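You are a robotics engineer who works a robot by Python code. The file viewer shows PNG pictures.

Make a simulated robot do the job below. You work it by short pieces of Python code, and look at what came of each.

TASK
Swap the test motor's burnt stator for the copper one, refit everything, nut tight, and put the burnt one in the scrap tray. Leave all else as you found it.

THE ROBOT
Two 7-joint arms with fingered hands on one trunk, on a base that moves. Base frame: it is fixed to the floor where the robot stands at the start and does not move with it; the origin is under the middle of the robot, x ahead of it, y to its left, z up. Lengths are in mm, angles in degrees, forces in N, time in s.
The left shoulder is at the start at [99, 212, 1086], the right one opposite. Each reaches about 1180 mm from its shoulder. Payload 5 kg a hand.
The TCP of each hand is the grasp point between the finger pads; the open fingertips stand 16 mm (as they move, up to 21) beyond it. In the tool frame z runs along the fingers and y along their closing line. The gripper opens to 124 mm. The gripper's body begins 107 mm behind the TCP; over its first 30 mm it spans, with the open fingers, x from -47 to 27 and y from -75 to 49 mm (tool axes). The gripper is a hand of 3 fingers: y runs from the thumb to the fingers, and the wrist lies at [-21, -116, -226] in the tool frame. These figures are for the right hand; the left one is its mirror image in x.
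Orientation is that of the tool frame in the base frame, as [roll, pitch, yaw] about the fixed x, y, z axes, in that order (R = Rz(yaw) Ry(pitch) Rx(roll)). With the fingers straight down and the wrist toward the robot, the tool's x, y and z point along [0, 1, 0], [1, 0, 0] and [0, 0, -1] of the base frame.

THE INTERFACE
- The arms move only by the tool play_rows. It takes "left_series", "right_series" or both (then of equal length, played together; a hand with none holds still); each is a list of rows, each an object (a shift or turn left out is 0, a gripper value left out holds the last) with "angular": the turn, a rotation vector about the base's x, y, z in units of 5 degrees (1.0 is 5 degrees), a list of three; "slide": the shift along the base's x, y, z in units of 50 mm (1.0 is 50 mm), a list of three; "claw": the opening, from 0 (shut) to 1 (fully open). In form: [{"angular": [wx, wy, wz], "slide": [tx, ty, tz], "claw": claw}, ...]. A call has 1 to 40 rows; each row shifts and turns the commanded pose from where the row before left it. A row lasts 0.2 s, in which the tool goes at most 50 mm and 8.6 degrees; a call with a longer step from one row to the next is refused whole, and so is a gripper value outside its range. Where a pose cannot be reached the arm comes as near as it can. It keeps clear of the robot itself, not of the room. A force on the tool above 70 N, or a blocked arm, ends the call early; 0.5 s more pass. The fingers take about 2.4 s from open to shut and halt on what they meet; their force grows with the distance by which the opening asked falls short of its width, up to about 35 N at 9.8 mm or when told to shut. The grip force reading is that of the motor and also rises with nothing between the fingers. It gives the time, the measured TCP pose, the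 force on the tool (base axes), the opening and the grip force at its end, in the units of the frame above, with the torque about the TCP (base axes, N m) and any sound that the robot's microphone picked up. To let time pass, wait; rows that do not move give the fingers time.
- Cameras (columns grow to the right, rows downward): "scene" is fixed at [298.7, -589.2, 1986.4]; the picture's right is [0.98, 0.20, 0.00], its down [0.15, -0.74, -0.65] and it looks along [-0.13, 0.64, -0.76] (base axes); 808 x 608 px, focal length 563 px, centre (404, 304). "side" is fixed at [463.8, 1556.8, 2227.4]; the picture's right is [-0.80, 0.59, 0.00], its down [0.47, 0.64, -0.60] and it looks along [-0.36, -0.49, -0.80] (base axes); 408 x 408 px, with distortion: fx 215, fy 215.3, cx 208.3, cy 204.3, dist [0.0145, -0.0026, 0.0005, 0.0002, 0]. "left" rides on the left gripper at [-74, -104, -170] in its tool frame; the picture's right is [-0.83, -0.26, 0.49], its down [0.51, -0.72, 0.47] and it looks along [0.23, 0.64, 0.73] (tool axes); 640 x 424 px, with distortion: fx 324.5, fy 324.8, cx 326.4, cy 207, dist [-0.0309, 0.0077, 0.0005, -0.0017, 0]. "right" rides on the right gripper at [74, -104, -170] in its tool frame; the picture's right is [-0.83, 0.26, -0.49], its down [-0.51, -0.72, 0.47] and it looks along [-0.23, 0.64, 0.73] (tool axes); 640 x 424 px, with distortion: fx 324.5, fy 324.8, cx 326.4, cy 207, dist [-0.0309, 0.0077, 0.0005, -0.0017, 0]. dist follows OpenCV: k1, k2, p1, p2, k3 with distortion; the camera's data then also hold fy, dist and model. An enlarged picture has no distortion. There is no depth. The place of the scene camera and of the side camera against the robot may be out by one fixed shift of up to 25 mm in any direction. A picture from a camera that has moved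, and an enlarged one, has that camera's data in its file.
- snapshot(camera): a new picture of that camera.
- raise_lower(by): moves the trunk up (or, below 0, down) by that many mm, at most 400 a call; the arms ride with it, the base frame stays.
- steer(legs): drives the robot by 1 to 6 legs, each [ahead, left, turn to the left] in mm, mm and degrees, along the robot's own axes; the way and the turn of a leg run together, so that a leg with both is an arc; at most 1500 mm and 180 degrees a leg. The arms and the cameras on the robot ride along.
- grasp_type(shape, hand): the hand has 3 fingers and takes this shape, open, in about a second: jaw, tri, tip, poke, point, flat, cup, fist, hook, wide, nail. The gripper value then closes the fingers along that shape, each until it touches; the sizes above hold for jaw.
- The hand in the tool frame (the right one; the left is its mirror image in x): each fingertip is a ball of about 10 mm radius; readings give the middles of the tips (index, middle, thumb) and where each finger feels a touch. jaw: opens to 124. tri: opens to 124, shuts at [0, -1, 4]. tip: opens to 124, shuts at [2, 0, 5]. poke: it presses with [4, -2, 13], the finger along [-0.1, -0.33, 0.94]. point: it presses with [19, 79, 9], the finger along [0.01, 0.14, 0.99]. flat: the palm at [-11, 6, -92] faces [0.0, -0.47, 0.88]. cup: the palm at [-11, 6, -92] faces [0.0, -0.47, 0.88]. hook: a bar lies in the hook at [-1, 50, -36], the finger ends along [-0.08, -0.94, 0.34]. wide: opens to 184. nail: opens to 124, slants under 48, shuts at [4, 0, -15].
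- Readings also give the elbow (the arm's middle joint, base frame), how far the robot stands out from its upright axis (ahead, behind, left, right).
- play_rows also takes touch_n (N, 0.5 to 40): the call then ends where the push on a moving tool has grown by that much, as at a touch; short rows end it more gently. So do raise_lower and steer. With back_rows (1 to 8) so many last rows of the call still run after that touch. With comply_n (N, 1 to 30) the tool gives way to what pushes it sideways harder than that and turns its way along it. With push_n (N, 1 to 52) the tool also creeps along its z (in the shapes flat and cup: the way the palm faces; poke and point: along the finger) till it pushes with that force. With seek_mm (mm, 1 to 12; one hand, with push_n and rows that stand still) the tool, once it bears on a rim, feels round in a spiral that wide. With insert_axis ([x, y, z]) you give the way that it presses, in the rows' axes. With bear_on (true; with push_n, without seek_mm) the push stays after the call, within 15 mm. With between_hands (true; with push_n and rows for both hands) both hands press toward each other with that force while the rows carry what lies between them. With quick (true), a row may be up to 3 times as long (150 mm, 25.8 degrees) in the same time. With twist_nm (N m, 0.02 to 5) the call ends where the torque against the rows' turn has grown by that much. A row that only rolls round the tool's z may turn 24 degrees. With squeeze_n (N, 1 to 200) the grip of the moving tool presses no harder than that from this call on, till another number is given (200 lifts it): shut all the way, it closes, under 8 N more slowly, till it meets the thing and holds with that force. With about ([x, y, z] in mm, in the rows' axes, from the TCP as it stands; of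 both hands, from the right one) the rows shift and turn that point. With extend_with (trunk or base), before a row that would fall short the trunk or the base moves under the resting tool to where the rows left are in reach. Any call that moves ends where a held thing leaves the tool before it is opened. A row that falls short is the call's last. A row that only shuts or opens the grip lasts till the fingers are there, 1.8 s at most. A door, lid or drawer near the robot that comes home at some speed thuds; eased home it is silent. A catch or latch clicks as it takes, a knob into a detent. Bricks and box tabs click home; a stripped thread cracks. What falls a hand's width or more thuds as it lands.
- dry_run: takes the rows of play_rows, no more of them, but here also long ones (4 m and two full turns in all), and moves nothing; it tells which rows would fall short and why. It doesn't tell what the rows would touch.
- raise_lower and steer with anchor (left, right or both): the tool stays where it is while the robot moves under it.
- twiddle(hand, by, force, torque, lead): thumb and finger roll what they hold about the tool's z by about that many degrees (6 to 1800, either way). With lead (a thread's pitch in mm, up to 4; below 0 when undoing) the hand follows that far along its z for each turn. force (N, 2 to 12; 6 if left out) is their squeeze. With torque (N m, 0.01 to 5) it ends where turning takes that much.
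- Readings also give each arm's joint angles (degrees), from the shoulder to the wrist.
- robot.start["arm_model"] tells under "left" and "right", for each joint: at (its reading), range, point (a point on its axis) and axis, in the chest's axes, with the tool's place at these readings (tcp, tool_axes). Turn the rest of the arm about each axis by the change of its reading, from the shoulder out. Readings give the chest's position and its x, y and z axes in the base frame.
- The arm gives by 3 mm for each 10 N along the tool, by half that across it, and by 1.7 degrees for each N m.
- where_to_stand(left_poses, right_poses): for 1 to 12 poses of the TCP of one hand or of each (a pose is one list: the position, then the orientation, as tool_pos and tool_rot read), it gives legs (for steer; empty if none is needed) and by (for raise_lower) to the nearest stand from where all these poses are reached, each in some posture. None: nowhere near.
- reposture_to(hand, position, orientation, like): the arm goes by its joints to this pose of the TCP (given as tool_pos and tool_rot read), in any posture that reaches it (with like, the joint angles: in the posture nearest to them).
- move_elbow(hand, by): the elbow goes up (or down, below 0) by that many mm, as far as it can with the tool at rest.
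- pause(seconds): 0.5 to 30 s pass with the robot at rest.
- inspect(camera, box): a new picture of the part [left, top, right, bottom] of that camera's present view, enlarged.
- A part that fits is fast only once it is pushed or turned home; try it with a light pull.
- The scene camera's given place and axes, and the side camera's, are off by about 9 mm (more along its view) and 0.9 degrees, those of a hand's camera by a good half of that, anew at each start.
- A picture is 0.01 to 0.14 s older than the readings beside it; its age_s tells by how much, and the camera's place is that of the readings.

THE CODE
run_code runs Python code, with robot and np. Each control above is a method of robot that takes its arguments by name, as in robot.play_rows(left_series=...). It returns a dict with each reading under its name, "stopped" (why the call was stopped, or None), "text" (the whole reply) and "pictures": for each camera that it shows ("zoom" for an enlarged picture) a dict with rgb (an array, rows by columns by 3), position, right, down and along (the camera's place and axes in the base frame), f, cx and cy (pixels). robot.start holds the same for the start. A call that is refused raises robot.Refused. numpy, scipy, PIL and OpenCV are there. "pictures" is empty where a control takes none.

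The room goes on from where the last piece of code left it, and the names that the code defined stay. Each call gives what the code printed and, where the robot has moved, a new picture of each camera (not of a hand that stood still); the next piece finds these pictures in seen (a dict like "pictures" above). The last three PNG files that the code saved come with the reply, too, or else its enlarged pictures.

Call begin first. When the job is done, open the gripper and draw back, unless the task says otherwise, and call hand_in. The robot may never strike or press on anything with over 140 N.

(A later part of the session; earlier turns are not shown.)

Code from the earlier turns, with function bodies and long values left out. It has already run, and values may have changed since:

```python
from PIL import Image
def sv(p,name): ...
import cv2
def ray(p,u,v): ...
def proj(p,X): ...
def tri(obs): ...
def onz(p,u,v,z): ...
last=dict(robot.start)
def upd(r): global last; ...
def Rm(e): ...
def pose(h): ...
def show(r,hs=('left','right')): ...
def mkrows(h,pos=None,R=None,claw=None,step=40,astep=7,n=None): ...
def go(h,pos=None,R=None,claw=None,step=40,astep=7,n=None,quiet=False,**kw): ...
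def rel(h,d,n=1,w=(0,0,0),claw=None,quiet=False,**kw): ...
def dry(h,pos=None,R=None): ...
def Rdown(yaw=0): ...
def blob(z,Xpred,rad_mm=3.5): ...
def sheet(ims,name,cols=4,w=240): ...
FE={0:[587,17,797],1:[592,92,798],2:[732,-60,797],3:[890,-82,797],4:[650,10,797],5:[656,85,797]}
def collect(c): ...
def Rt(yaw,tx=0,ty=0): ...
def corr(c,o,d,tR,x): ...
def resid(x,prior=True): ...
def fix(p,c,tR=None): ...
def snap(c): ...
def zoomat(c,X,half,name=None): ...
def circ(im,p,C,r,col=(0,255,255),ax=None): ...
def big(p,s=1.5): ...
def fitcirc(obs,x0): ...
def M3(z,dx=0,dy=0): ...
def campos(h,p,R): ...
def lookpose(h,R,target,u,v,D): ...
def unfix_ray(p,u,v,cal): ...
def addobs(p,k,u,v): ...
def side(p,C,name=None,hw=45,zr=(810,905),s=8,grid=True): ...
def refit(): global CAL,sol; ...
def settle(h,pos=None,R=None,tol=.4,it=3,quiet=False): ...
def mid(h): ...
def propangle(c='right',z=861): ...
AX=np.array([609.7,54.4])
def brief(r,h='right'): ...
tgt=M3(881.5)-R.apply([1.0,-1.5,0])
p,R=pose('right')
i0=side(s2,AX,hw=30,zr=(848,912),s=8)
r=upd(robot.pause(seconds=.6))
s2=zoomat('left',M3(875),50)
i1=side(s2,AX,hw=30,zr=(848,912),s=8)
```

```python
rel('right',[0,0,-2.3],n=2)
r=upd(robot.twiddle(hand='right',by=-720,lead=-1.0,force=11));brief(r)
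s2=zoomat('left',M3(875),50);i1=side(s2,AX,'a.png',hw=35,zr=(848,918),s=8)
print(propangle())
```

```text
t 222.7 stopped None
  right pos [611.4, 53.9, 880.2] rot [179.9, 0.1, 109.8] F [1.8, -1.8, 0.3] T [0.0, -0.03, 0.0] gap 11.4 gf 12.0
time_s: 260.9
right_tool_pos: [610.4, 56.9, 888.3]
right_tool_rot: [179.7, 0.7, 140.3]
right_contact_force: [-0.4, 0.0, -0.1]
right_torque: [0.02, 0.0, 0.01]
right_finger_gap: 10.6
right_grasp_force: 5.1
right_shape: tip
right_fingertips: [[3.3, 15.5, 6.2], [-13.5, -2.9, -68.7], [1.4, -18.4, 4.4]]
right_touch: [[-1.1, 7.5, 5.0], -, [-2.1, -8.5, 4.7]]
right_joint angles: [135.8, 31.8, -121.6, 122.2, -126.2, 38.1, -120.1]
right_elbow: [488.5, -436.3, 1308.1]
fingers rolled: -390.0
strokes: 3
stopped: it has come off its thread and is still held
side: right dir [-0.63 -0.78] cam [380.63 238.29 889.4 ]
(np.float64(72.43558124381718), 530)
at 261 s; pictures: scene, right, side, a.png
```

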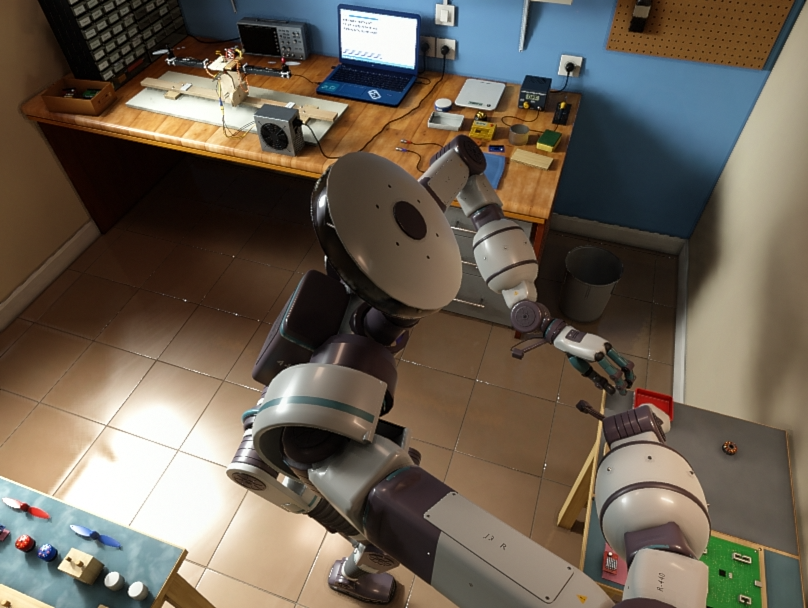

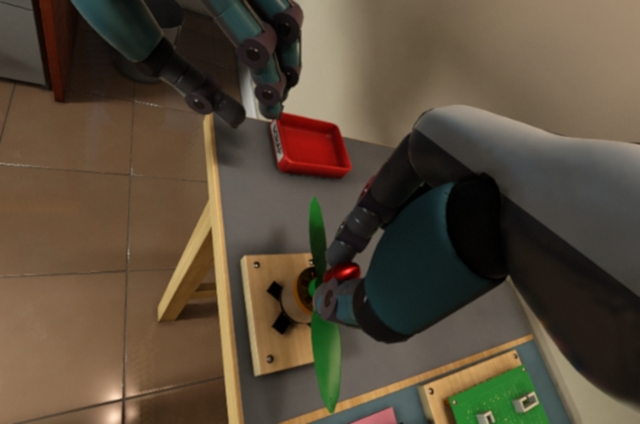

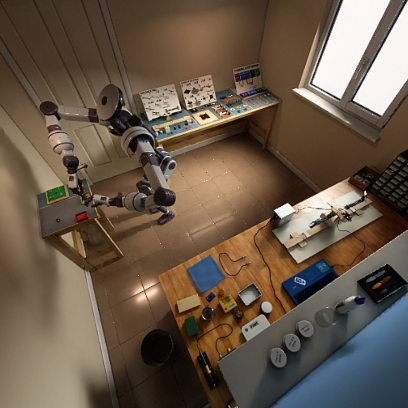

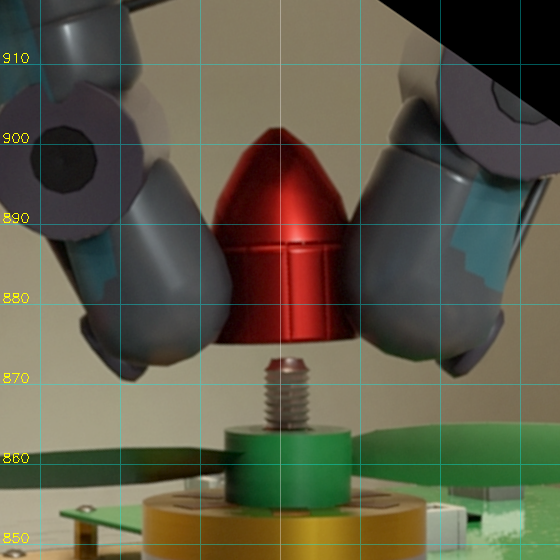

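```python
r=rel('right',[0,0,0],n=2,claw=0.0,squeeze_n=10)
rel('right',[0,0,30],n=4)
s2=zoomat('left',M3(855),50);side(s2,AX,'a.png',hw=35,zr=(815,895),s=9)
go('right',[720,-5,918],Rt(15),step=20,astep=5)
go('right',[720,-5,832],Rt(15),step=15)
r=upd(robot.pause(seconds=.5));brief(r)
s2=zoomat('left',[720,-5,820],40);side(s2,[720,-5],'b.png',hw=40,zr=(790,860),s=8)
z=zoomat('right',M3(860),60,'c.png')
```

```text
t 261.4 stopped None
  right pos [610.4, 56.9, 888.3] rot [179.7, 0.7, 140.3] F [0.2, 0.0, 0.6] T [-0.04, -0.02, -0.01] gap 10.6 gf 4.2
t 262.6 stopped None
  right pos [609.7, 57.1, 917.9] rot [179.7, 0.7, 140.3] F [0.0, 0.1, -0.1] T [0.02, -0.03, 0.01] gap 10.6 gf 4.5
side: right dir [-0.62 -0.78] cam [378.92 238.09 889.69]
t 264.7 stopped None
  right pos [717.4, -4.5, 918.6] rot [180.0, -0.2, 105.0] F [0.4, 0.0, 0.0] T [0.01, 0.04, 0.02] gap 13.1 gf 4.7
t 266.4 stopped None
  right pos [721.7, -5.5, 833.1] rot [-179.9, 0.4, 104.9] F [0.3, 0.5, 0.9] T [0.02, 0.01, 0.04] gap 12.8 gf 4.6
time_s: 266.9
right_tool_pos: [721.4, -5.4, 833.4]
right_tool_rot: [-180.0, 0.4, 104.9]
right_contact_force: [0.1, -0.7, -0.2]
right_mean force: [0.03, 0.02, -0.18]
right_torque: [-0.02, -0.01, -0.03]
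right_finger_gap: 12.8
right_grasp_force: 4.8
right_shape: tip
right_fingertips: [[2.8, 14.7, 5.4], [-13.3, -3.8, -68.2], [0.6, -17.8, 2.8]]
right_touch: [[-0.4, 7.7, 5.3], -, [-2.0, -8.8, 2.6]]
right_joint angles: [127.9, 31.0, -120.5, 110.9, -134.5, 53.3, -93.5]
right_elbow: [500.8, -430.3, 1256.9]
side: right dir [-0.58 -0.81] cam [379.23 238.19 889.6 ]
at 267 s; pictures: scene, right, side, a.png, b.png, c.png
```

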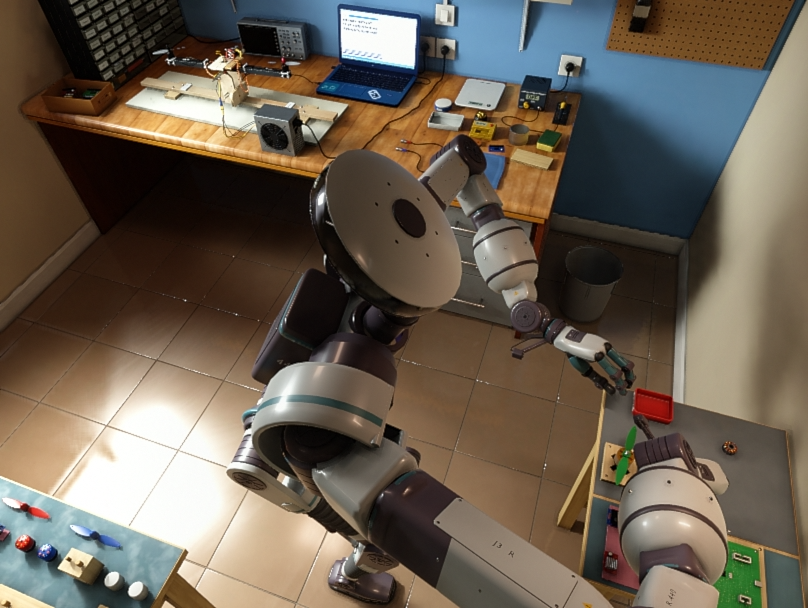

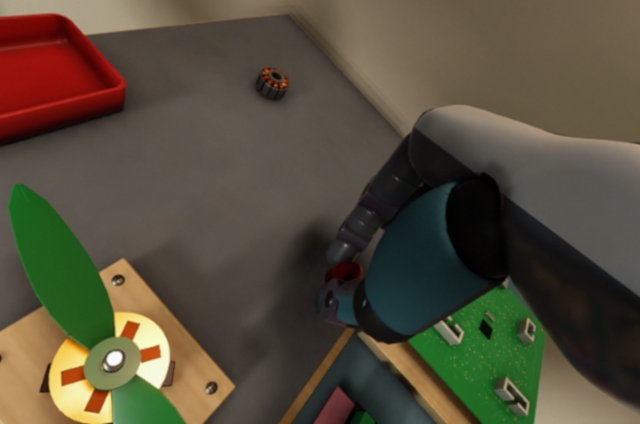

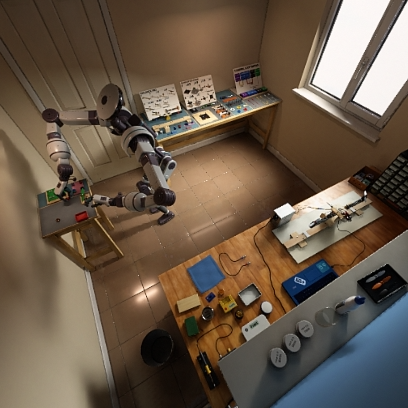

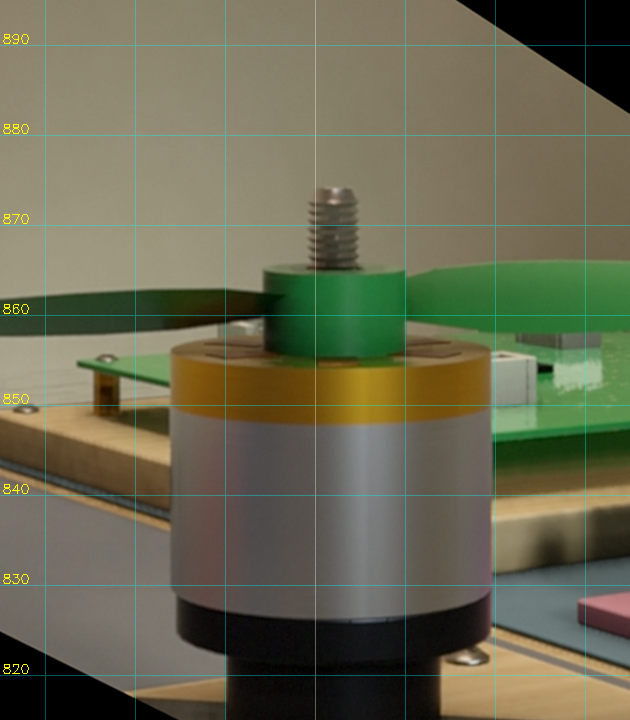

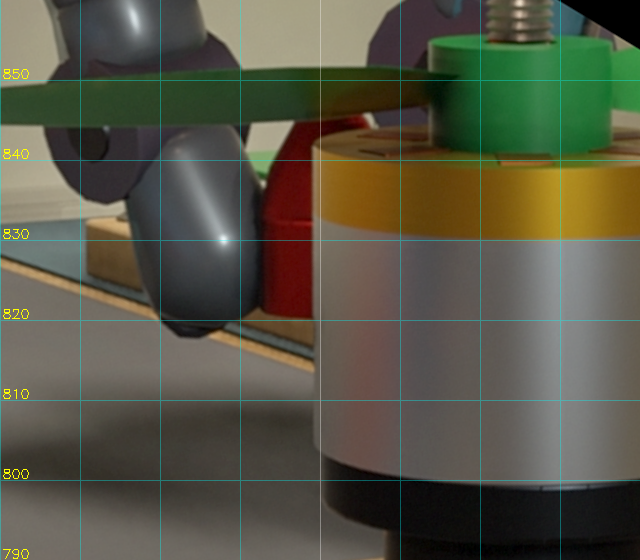

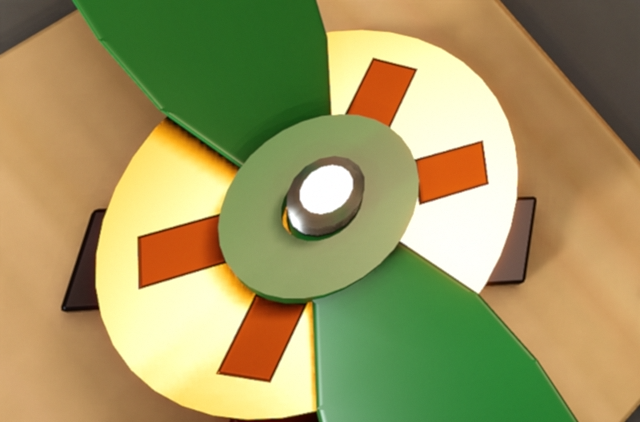

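```python
rel('right',[3,15,-10],n=3)
r=rel('right',[0,0,-14],n=14,touch_n=2.5);r=upd(robot.pause(seconds=.5));brief(r)
p,R=pose('right');C=p+R.apply([-.5,-1,0])
s2=zoomat('left',[C[0],C[1],815],36);side(s2,C,'a.png',hw=35,zr=(790,845),s=9)
```

```text
t 267.8 stopped None
  right pos [724.1, 9.7, 821.0] rot [-179.9, 0.4, 105.0] F [0.0, 0.6, -0.4] T [-0.01, -0.01, -0.03] gap 12.8 gf 4.5
t 269.5 stopped stopped in row 6 (right hand): the force on the tool changed by as much as was asked; the commanded pose now lies on the row's line, as far along as the tool got
  right pos [725.5, 8.6, 817.4] rot [-180.0, 0.4, 104.9] F [0.2, -0.8, 1.1] T [0.01, -0.01, 0.0] gap 12.7 gf 4.9
time_s: 270.0
right_tool_pos: [725.5, 8.6, 817.4]
right_tool_rot: [-180.0, 0.4, 104.9]
right_contact_force: [0.5, 0.6, 0.0]
right_mean force: [-0.01, -0.33, 0.64]
right_torque: [-0.03, -0.02, 0.02]
right_finger_gap: 12.7
right_grasp_force: 4.6
right_shape: tip
right_fingertips: [[2.8, 14.7, 5.4], [-13.3, -3.8, -68.2], [1.0, -17.7, 3.0]]
right_touch: [[0.4, 10.3, 7.2], -, [-2.4, -9.1, 3.7]]
right_joint angles: [126.1, 29.2, -120.2, 109.2, -135.6, 53.4, -92.7]
right_elbow: [509.5, -418.1, 1247.4]
side: right dir [-0.55 -0.83] cam [379.03 238.09 889.7 ]
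at 270 s; pictures: scene, right, side, a.png
```

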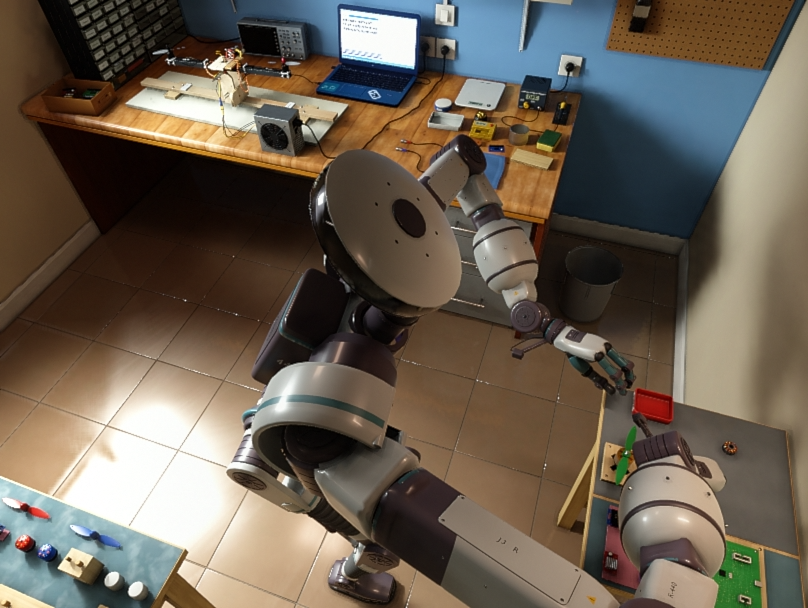

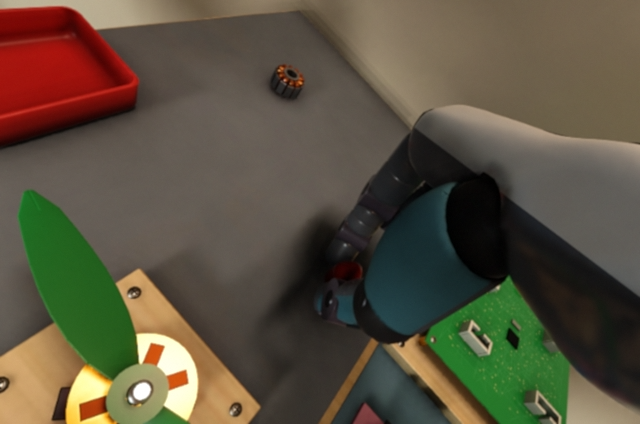

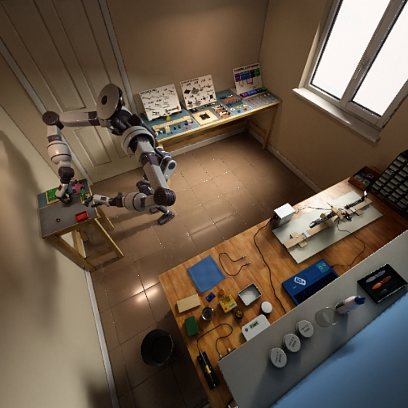

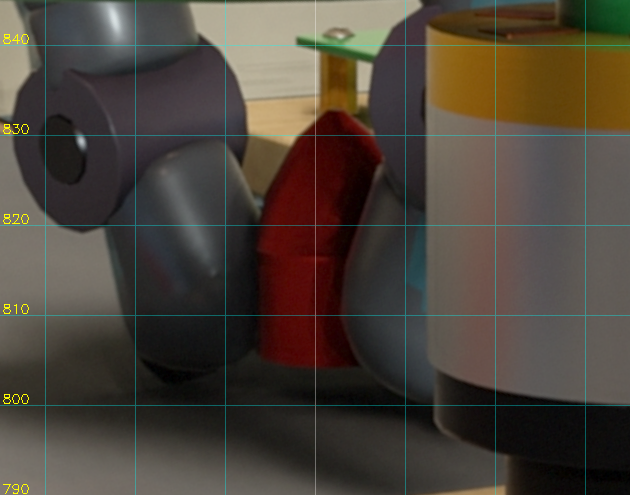

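```python
rel('right',[0,0,.4],n=1,quiet=True)
for c in (0.13,0.16,0.19):
    r=rel('right',[0,0,0],n=2,claw=c)
s2=zoomat('left',[C[0],C[1],815],36);i0=side(s2,C,hw=35,zr=(790,845),s=7)
rel('right',[0,0,2],n=2,claw=0.3)
rel('right',[0,0,60],n=5)
r=upd(robot.pause(seconds=.5))
s2=zoomat('left',[C[0],C[1],815],36);i1=side(s2,C,hw=35,zr=(790,845),s=7)
sheet([i0,i1],'a.png',2,490)
```

```text
t 271.2 stopped None
  right pos [725.6, 8.8, 816.8] rot [-180.0, 0.4, 105.0] F [-0.5, 0.3, 0.8] T [0.04, 0.0, 0.02] gap 15.2 gf 0.1
t 272.0 stopped None
  right pos [725.6, 8.7, 816.8] rot [-180.0, 0.4, 104.9] F [0.1, 0.4, 0.3] T [0.0, 0.01, 0.01] gap 19.6 gf 0.0
t 272.8 stopped None
  right pos [725.6, 8.8, 816.8] rot [-180.0, 0.4, 104.9] F [0.3, 0.8, -0.4] T [-0.01, 0.0, -0.01] gap 22.7 gf 0.1
t 273.7 stopped None
  right pos [725.2, 8.7, 818.8] rot [-180.0, 0.4, 105.0] F [0.3, -0.5, -0.7] T [0.01, 0.03, -0.01] gap 36.5 gf 0.2
t 275.1 stopped None
  right pos [725.1, 8.7, 877.6] rot [-180.0, 0.4, 104.9] F [0.2, 0.1, -1.1] T [0.0, -0.02, 0.0] gap 37.0 gf 0.1
at 276 s; pictures: scene, right, side, a.png
```

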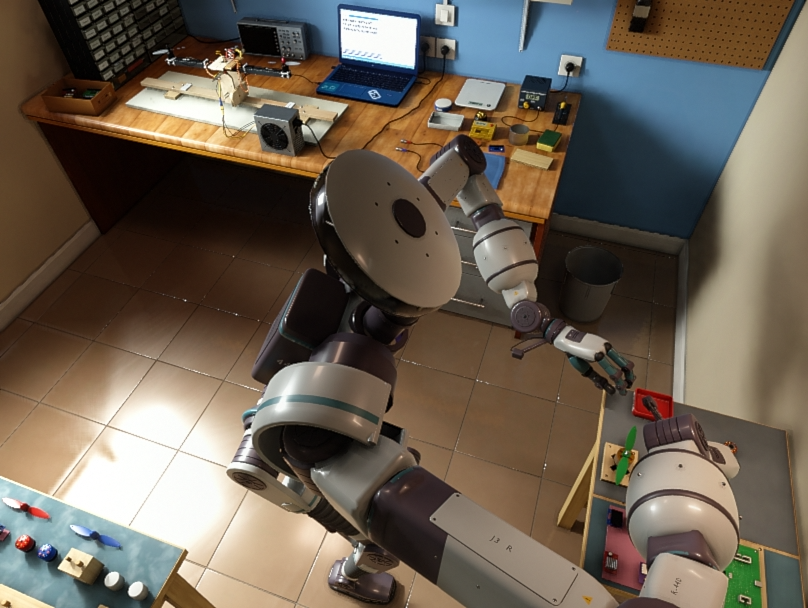

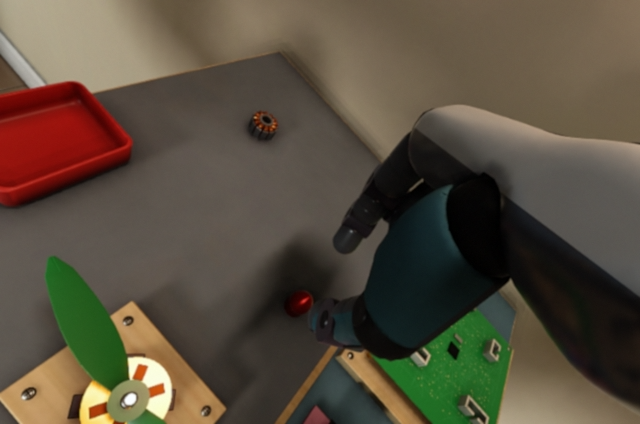

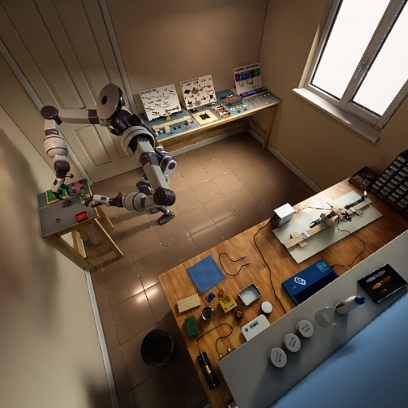

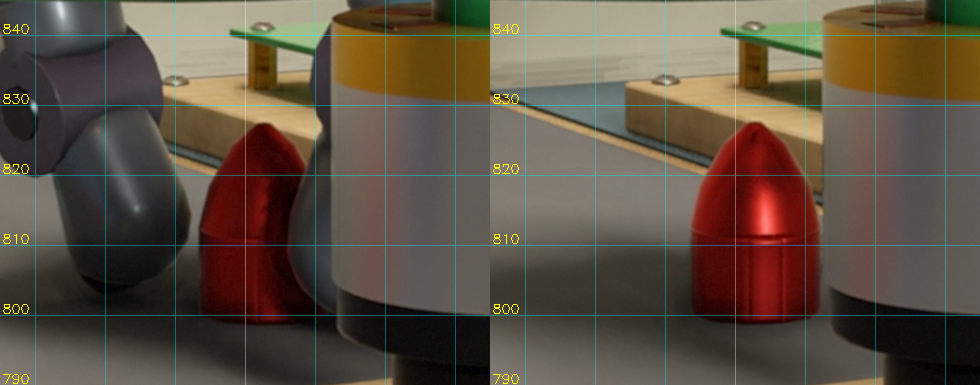

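```python
NUT=onz(zoomat('right',[724,8,815],40),*proj(zoomat('right',[724,8,815],40),[724,8,827]),827)
zn=zoomat('right',[724,8,815],36,'c.png')
go('right',[700,20,930],Rt(30))
r=upd(robot.grasp_type(shape='nail',hand='right'));print(r['right_fingertips'],r['right_finger_gap'])
go('right',M3(920),Rt(48),claw=0.3,step=25)
ims=[]
for c in(0.3,0.21,0.125):
    r=rel('right',[0,0,0],n=3,claw=c);print(r['right_fingertips'])
    s2=zoomat('left',M3(905),60);ims.append(side(s2,AX,hw=45,zr=(860,945),s=5.5))
sheet(ims,'a.png',2,495)
```

```text
t 276.5 stopped None
  right pos [701.6, 21.7, 932.9] rot [179.7, 0.2, 120.1] F [-0.7, -0.4, -0.8] T [0.05, 0.0, 0.0] gap 36.9 gf 0.1
[[0.5, 69.3, 2.6], [-12.9, -4.2, -57.1], [0.2, -72.4, 1.8]] 117.0
t 279.2 stopped None
  right pos [608.4, 53.3, 920.8] rot [-179.9, -0.1, 138.2] F [0.0, 0.4, 0.1] T [0.01, 0.05, -0.01] gap 46.0 gf 0.0
t 280.2 stopped None
  right pos [607.3, 53.5, 919.7] rot [-179.8, -0.1, 138.2] F [0.0, -0.3, -0.7] T [0.01, 0.0, -0.01] gap 37.3 gf 0.0
[[4.2, 28.3, -14.8], [-12.5, -3.9, -56.8], [3.7, -28.7, -17.3]]
t 281.6 stopped None
  right pos [607.3, 53.6, 919.7] rot [-179.8, -0.1, 138.2] F [-0.3, -0.6, -0.2] T [-0.01, -0.01, 0.0] gap 25.6 gf 0.0
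[[4.9, 23.0, -13.8], [-13.3, -3.6, -57.4], [3.1, -23.6, -16.4]]
t 282.8 stopped None
  right pos [607.3, 53.6, 919.7] rot [-179.8, -0.1, 138.2] F [0.3, -0.6, -0.2] T [-0.02, 0.0, 0.02] gap 16.3 gf 0.0
[[4.6, 18.6, -15.0], [-13.3, -3.6, -57.4], [2.9, -19.0, -17.3]]
at 283 s; pictures: scene, right, side, c.png, a.png
```

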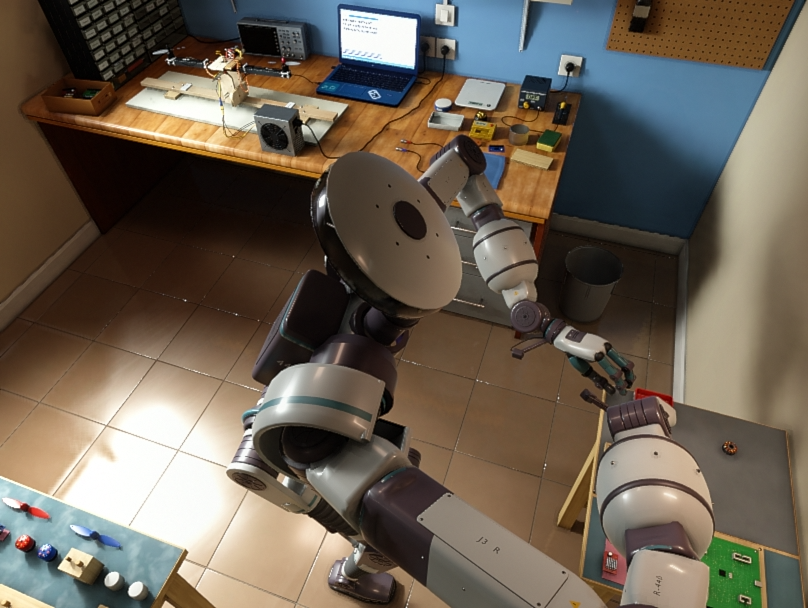

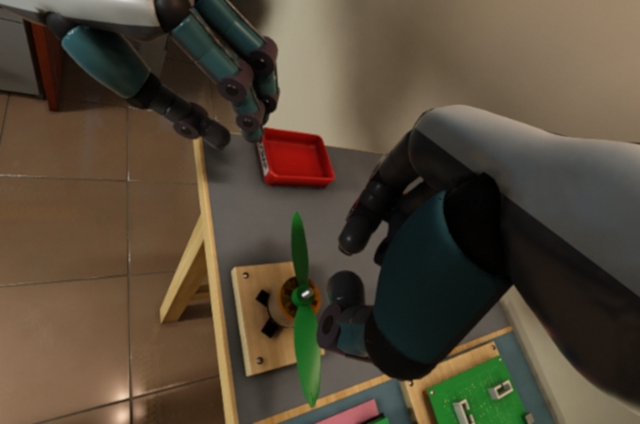

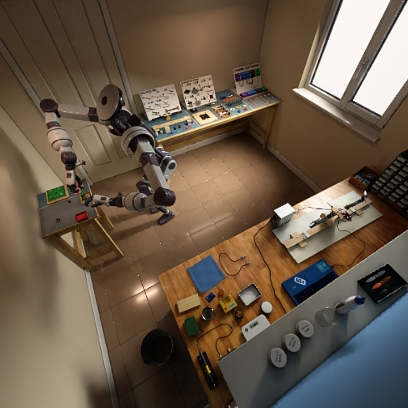

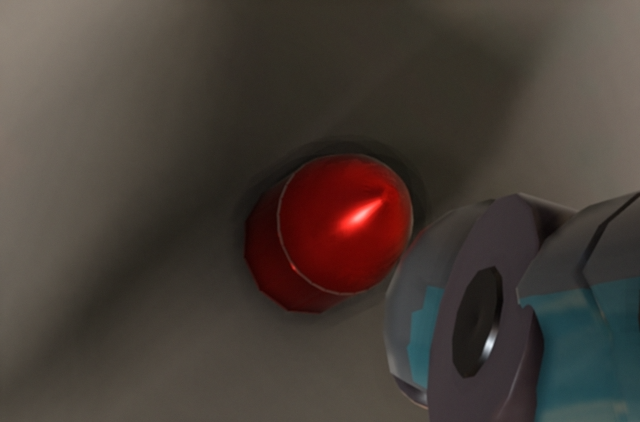

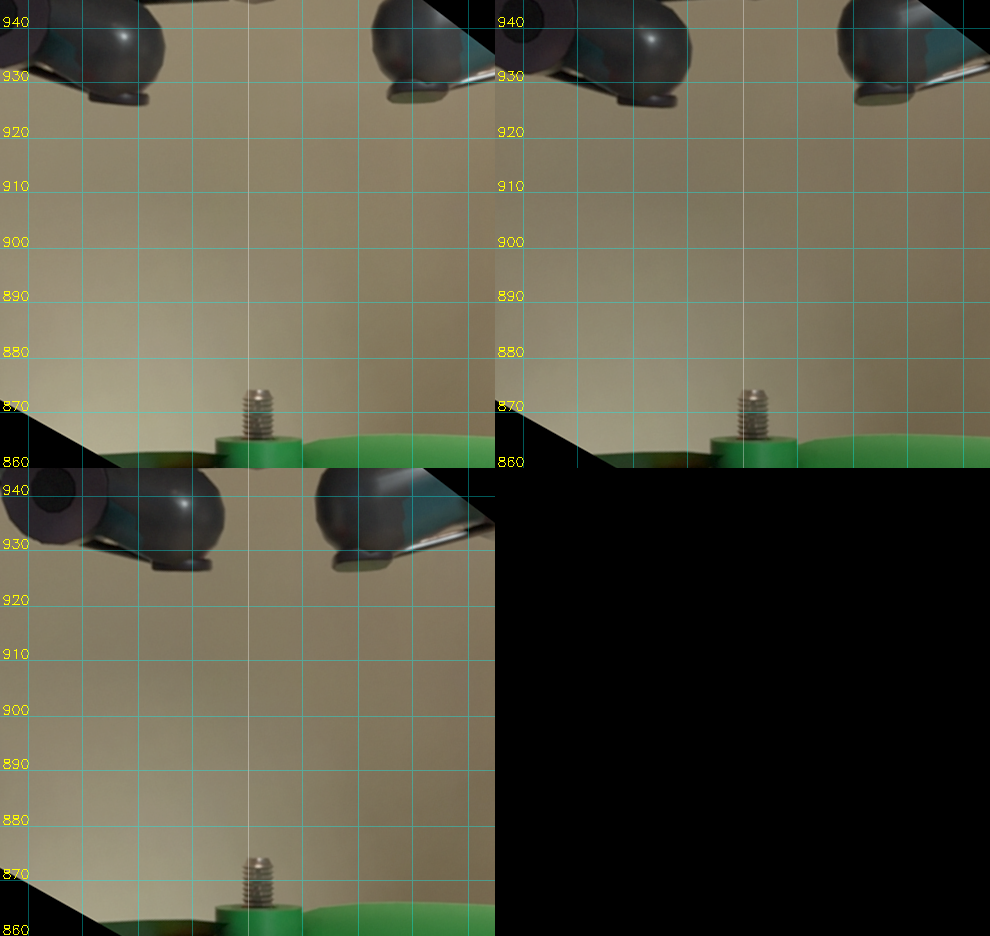

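```python
def top(p,z,C=None,name=None,hw=25,s=12,marks=(),rings=(),gam=.75):
    # world-aligned view: up = +x, left = +y
    C=np.array(C[:2],float);a=np.arange(-hw,hw,1/s)
    U0,V0=np.meshgrid(a,a);X=np.stack([C[0]-V0,C[1]-U0,np.full_like(U0,z)],-1)-p['position']
    w=X@p['along'];U=(X@p['right'])/w*p['f']+p['cx'];V=(X@p['down'])/w*p.get('fy',p['f'])+p['cy']
    I=cv2.remap(np.asarray(p['rgb']).astype(np.uint8),U.astype(np.float32),V.astype(np.float32),cv2.INTER_CUBIC)
    I=(255*(I/255.)**gam).astype(np.uint8);G=I.copy();n=I.shape[0]
    for x in range(-(int(hw)//5)*5,int(hw),5):
        u=int(round((x+hw)*s));col=(255,255,255) if x==0 else (0,255,255)
        cv2.line(G,(u,0),(u,n),col,1);cv2.line(G,(0,u),(n,u),col,1)
    I=cv2.addWeighted(I,.72,G,.28,0)
    for r_ in rings: cv2.circle(I,(int(hw*s),int(hw*s)),int(round(r_*s)),(255,0,255),1,cv2.LINE_AA)
    for m in marks: cv2.drawMarker(I,(int((hw-(m[1]-C[1]))*s),int((hw-(m[0]-C[0]))*s)),(255,0,255),0,14,1)
    if name: Image.fromarray(I).save(name);print('top: centre',C,'z',z,'(up=+x,left=+y)',s,'px/mm')
    return I
rel('right',[0,0,0],n=2,claw=0.21,quiet=True)
go('right',M3(900,-3,-3),Rt(-15),astep=6)
upd(robot.pause(seconds=.5))
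def scr(c,k):
    z=zoomat(c,FE[k],30);b=blob(z,FE[k],3.7)
    return None if b is None else onz(z,b[1],b[2],FE[k][2])[:2]-FE[k][:2]
cum=np.zeros(3);p0=pose('right')[0]
for d in ([0,0,0],[1,0,0],[1,0,0],[1,0,0],[-1,0,0],[-1,0,0],[-1,0,0],[0,1,0],[0,1,0],[0,-1,0],[0,-1,0],[0,0,-3],[0,0,-3],[0,0,3],[0,0,3]):
    rel('right',d,n=2,quiet=True);upd(robot.pause(seconds=.5));cum+=d
    print(cum,'read-cmd',pose('right')[0]-p0-cum,'screw err',scr('right',1),last['right_tool_rot'])
```

```text
t 286.3 stopped None
  right pos [605.8, 51.1, 901.3] rot [-180.0, 0.1, 75.0] F [0.1, 0.0, -1.0] T [-0.02, 0.0, 0.01] gap 25.8 gf 0.1
[0. 0. 0.] read-cmd [0. 0. 0.] screw err [1.94 0.34] [-180.0, 0.2, 75.1]
[1. 0. 0.] read-cmd [-0.7  0.9  1.4] screw err [0.32 0.77] [-180.0, 0.2, 75.1]
[2. 0. 0.] read-cmd [-0.2 -0.2  0.3] screw err [-0.28 -0.29] [-180.0, 0.2, 75.1]
[3. 0. 0.] read-cmd [-1.4 -0.7  0.9] screw err [ 0.2  -0.06] [-180.0, 0.2, 75.1]
[2. 0. 0.] read-cmd [-1.2 -1.2  0.2] screw err [0.33 0.07] [-180.0, 0.2, 75.1]
[1. 0. 0.] read-cmd [-0.2 -1.2  0.2] screw err [0.39 0.1 ] [-180.0, 0.2, 75.1]
[0. 0. 0.] read-cmd [-0.6 -0.4  0.2] screw err [ 0.95 -0.35] [-180.0, 0.2, 75.1]
[0. 1. 0.] read-cmd [ 0.2 -1.4 -0.4] screw err [1.07 0.12] [-180.0, 0.2, 75.1]
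[0. 2. 0.] read-cmd [ 0.6 -0.7  0.8] screw err [-0.23  0.93] [-180.0, 0.2, 75.1]
[0. 1. 0.] read-cmd [ 0.7  1.  -0.2] screw err [ 1.42 -0.67] [-180.0, 0.2, 75.1]
[0. 0. 0.] read-cmd [ 0.6 -0.7 -0.9] screw err [1.81 1.22] [-180.0, 0.2, 75.1]
[ 0.  0. -3.] read-cmd [-0.2 -1.5 -0.1] screw err [ 0.25 -0.6 ] [-180.0, 0.2, 75.1]
[ 0.  0. -6.] read-cmd [ 1.1  0.7 -1.4] screw err [ 1.01 -0.77] [-180.0, 0.2, 75.1]
[ 0.  0. -3.] read-cmd [ 0.6 -1.2 -0.2] screw err [-0.9  -0.51] [-180.0, 0.2, 75.1]
[0. 0. 0.] read-cmd [0.5 0.6 0.2] screw err [0.29 0.98] [-180.0, 0.2, 75.1]
at 304 s; pictures: scene, right, side, 454_zoom.png, 458_zoom.png, 462_zoom.png
```

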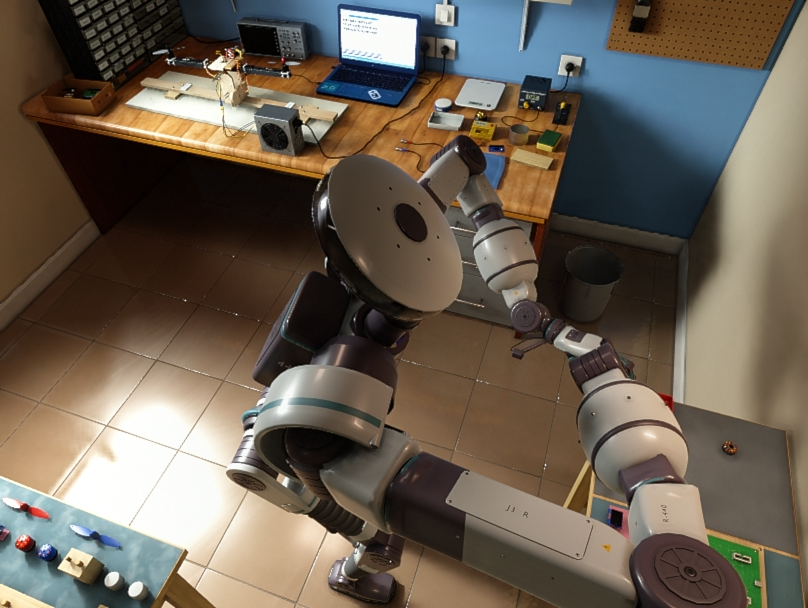

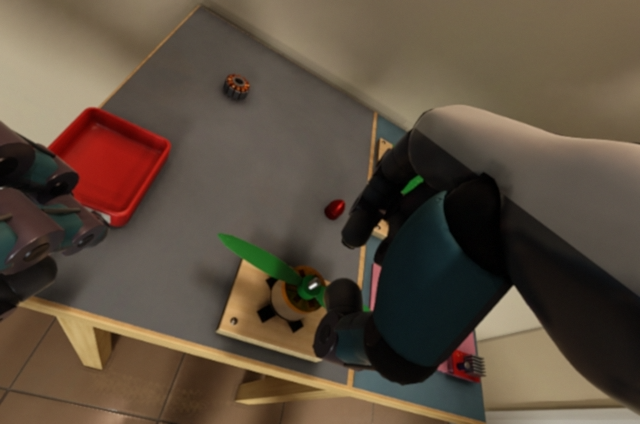

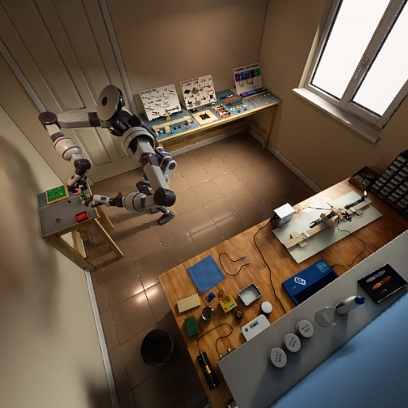

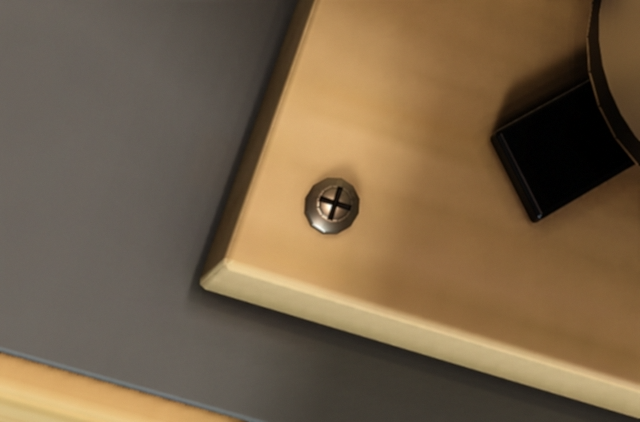

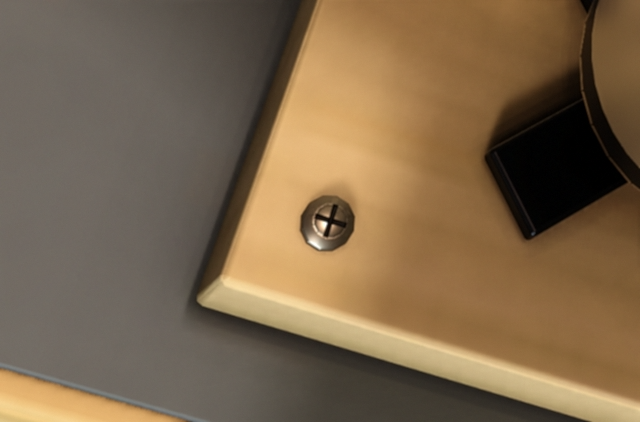

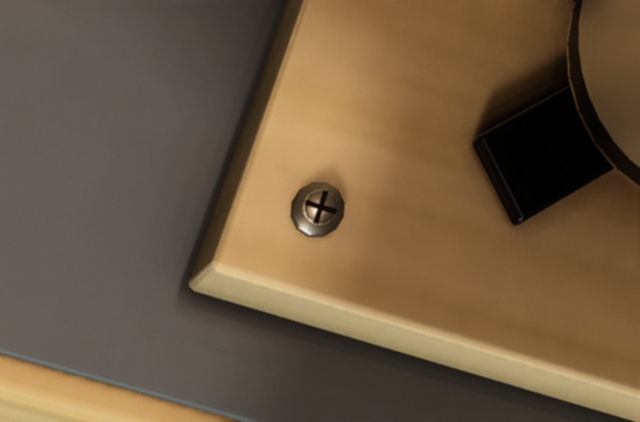

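```python
def camtrue(c,k,zc):
    z=zoomat(c,FE[k],30);b=blob(z,FE[k],3.7);o,d=ray(z,b[1],b[2])
    return np.array(FE[k])-d*(FE[k][2]-zc)/d[2],o
cum=np.zeros(3);p0=pose('right')[0];zc=snap('right')['position'][2];c0,o0=camtrue('right',1,zc)
for d in ([1,0,0],[1,0,0],[.5,0,0],[-.5,0,0],[-1,0,0],[-1,0,0],[0,1,0],[0,.5,0],[0,-.5,0],[0,-1,0],[0,0,-3],[0,0,3]):
    rel('right',d,n=2,quiet=True);upd(robot.pause(seconds=.5));cum+=d
    c,o=camtrue('right',1,zc+cum[2])
    print(cum,'true-cmd',(c-c0-cum)[:2],'read-cmd',pose('right')[0]-p0-cum,'camread-cmd',o-o0-cum)
sv(snap('right'),'a.png')
```

```text
[1. 0. 0.] true-cmd [-1.19 -0.3 ] read-cmd [-0.3 -1.7 -0.5] camread-cmd [-1.  -1.1 -0.4]
[2. 0. 0.] true-cmd [-1.15 -0.78] read-cmd [-0.6 -0.7 -0.1] camread-cmd [-0.7 -0.5  0.2]
[2.5 0.  0. ] true-cmd [-2.15 -1.76] read-cmd [-0.2 -1.9 -2. ] camread-cmd [-2.6 -2.4 -1.2]
[2. 0. 0.] true-cmd [-1.7  -1.72] read-cmd [ 0.3 -1.9 -2. ] camread-cmd [-2.1 -2.3 -1.2]
[1. 0. 0.] true-cmd [-0.46 -0.47] read-cmd [ 0.1 -0.1 -2.3] camread-cmd [-0.2 -0.5 -1. ]
[0. 0. 0.] true-cmd [-1.52 -1.05] read-cmd [-0.7 -0.5 -0.8] camread-cmd [-0.3 -2.1  1.2]
[0. 1. 0.] true-cmd [-2.07 -0.99] read-cmd [-0.5 -2.2 -1.9] camread-cmd [-2.6 -1.  -1.4]
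[0.  1.5 0. ] true-cmd [-0.62 -1.44] read-cmd [ 0.4 -1.6 -0.7] camread-cmd [-0.9 -3.3 -1.4]
[0. 1. 0.] true-cmd [-0.64 -0.93] read-cmd [ 0.4 -1.1 -0.7] camread-cmd [-0.9 -2.7 -1.4]
[0. 0. 0.] true-cmd [-0.53 -1.15] read-cmd [-0.5 -1.9 -0.5] camread-cmd [ 0.3 -2.3  0.2]
[ 0.  0. -3.] true-cmd [-1.  -0.3] read-cmd [-0.5 -1.3 -1.1] camread-cmd [ 0.  -1.6 -1.8]
[0. 0. 0.] true-cmd [-0.86 -0.86] read-cmd [ 0.8 -1.7 -1.6] camread-cmd [-1.  -3.  -0.8]
at 317 s; pictures: scene, side, a.png
```

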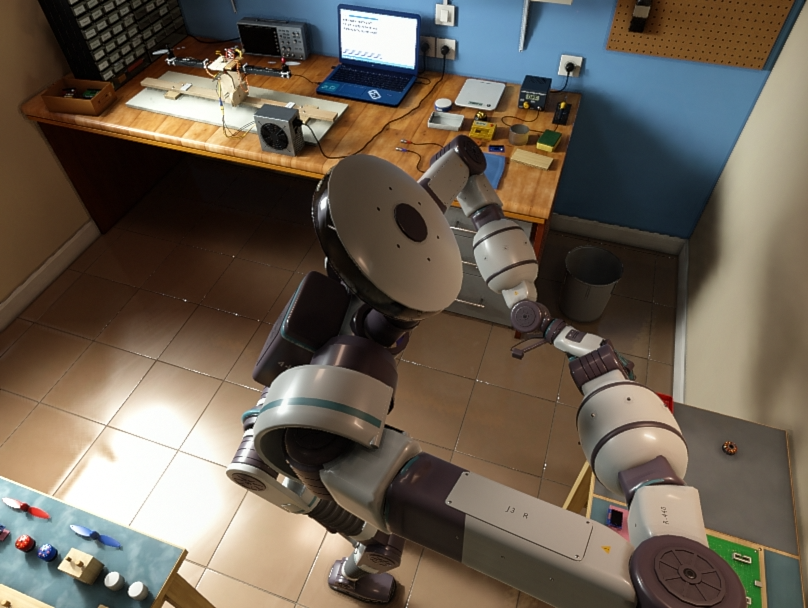

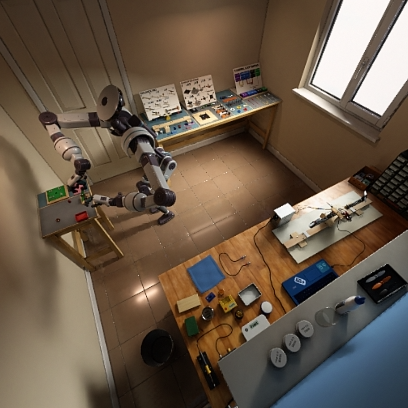

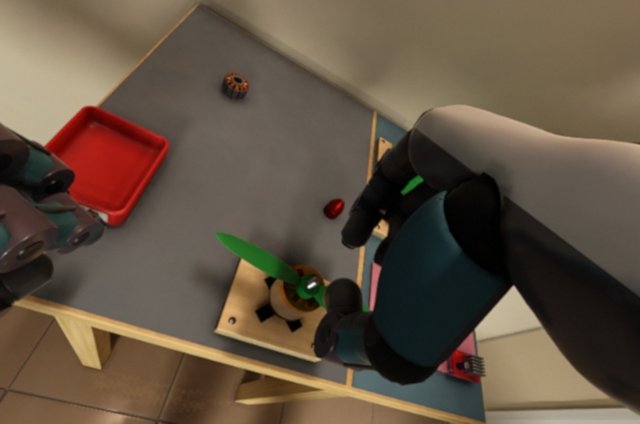

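```python
CMD={h:pose(h)[0] for h in('left','right')};CN={'left':1,'right':1}
def mv(h,pos=None,R=None,d=None,claw=None,step=20,astep=5,n=None,quiet=False,wait=True,**kw):
    R0=pose(h)[1]
    if d is None: d=np.zeros(3) if pos is None else np.array(pos,float)-CMD[h]
    d=np.array(d,float)
    w=np.zeros(3) if R is None else (R*R0.inv()).as_rotvec(degrees=True)
    if n is None: n=int(max(1,np.ceil(np.linalg.norm(d)/step),np.ceil(np.linalg.norm(w)/astep)))
    r=rel(h,d,n,w,claw,quiet=True,**kw);st=r['stopped'];snd=[l for l in r['text'].split('\n') if any(k in l.lower() for k in('sound','hear','click','thud','crack','short','seek','felt','sank'))]
    r2=upd(robot.pause(seconds=.5)) if wait else r
    p=pose(h)[0];F=np.array(r2.get(h+'_mean force',r2[h+'_contact_force']))
    p=p-F*np.array([.15,.15,.3])*(np.linalg.norm(F)>1.5)
    if st or 'push_n' in kw or 'comply_n' in kw or 'about' in kw or np.linalg.norm(CMD[h]+d-p)>4: CMD[h]=p;CN[h]=1
    else:
        if np.linalg.norm(d)>60 or np.linalg.norm(w)>15: CN[h]=min(CN[h],1)
        CN[h]=min(CN[h]+1,6);CMD[h]=CMD[h]+d;CMD[h]=CMD[h]+(p-CMD[h])/CN[h]
    if not quiet:
        print(h,'cmd',CMD[h].round(1),'read',r2[h+'_tool_pos'],r2[h+'_tool_rot'],'F',F.round(1),'T',r2[h+'_torque'],'gap',r2[h+'_finger_gap'],'gf',r2[h+'_grasp_force'])
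        if st: print('   STOP',st)
        if snd: print('   ',snd)
        if r2.get(h+'_touch'): print('    tips',r2[h+'_fingertips'],'touch',r2[h+'_touch'])
    return r
AX=np.array([609.5,54.2]);NAIL=np.array([3.8,-.3,0])
pa=propangle()[0];print(pa)
R=Rt(pa-90)
mv('right',M3(880)-R.apply(NAIL),R)
mv('right',M3(866)-R.apply(NAIL),step=7)
mv('right',M3(853)-R.apply(NAIL),step=5,touch_n=3)
z=zoomat('right',M3(865),45,'a.png');top(z,865,(pose('right')[0]+R.apply(NAIL)),'b.png',rings=[8])
s2=zoomat('left',M3(865),45);side(s2,AX,'c.png',hw=35,zr=(840,895),s=9);
```

```text
73.5954203649908
right cmd [609.1  50.6 880.8] read [609.5, 50.7, 881.5] [-179.8, -0.4, 73.3] F [-0.2  0.  -0.2] T [0.0, 0.0, -0.05] gap 25.8 gf 0.1
right cmd [608.6  50.7 865.9] read [608.5, 51.1, 865.7] [-179.7, -0.4, 73.3] F [-0.1 -0.4  0.3] T [-0.01, 0.05, 0.05] gap 25.8 gf 0.0
right cmd [608.4  50.9 852.6] read [607.4, 52.2, 851.2] [-179.8, -0.4, 73.3] F [ 0.2 -0.  -0. ] T [0.02, 0.0, 0.0] gap 25.8 gf 0.2
top: centre [608.19  55.93] z 865 (up=+x,left=+y) 12 px/mm
side: right dir [-0.62 -0.78] cam [379.14 238.19 889.59]
at 322 s; pictures: scene, right, side, a.png, b.png, c.png
```

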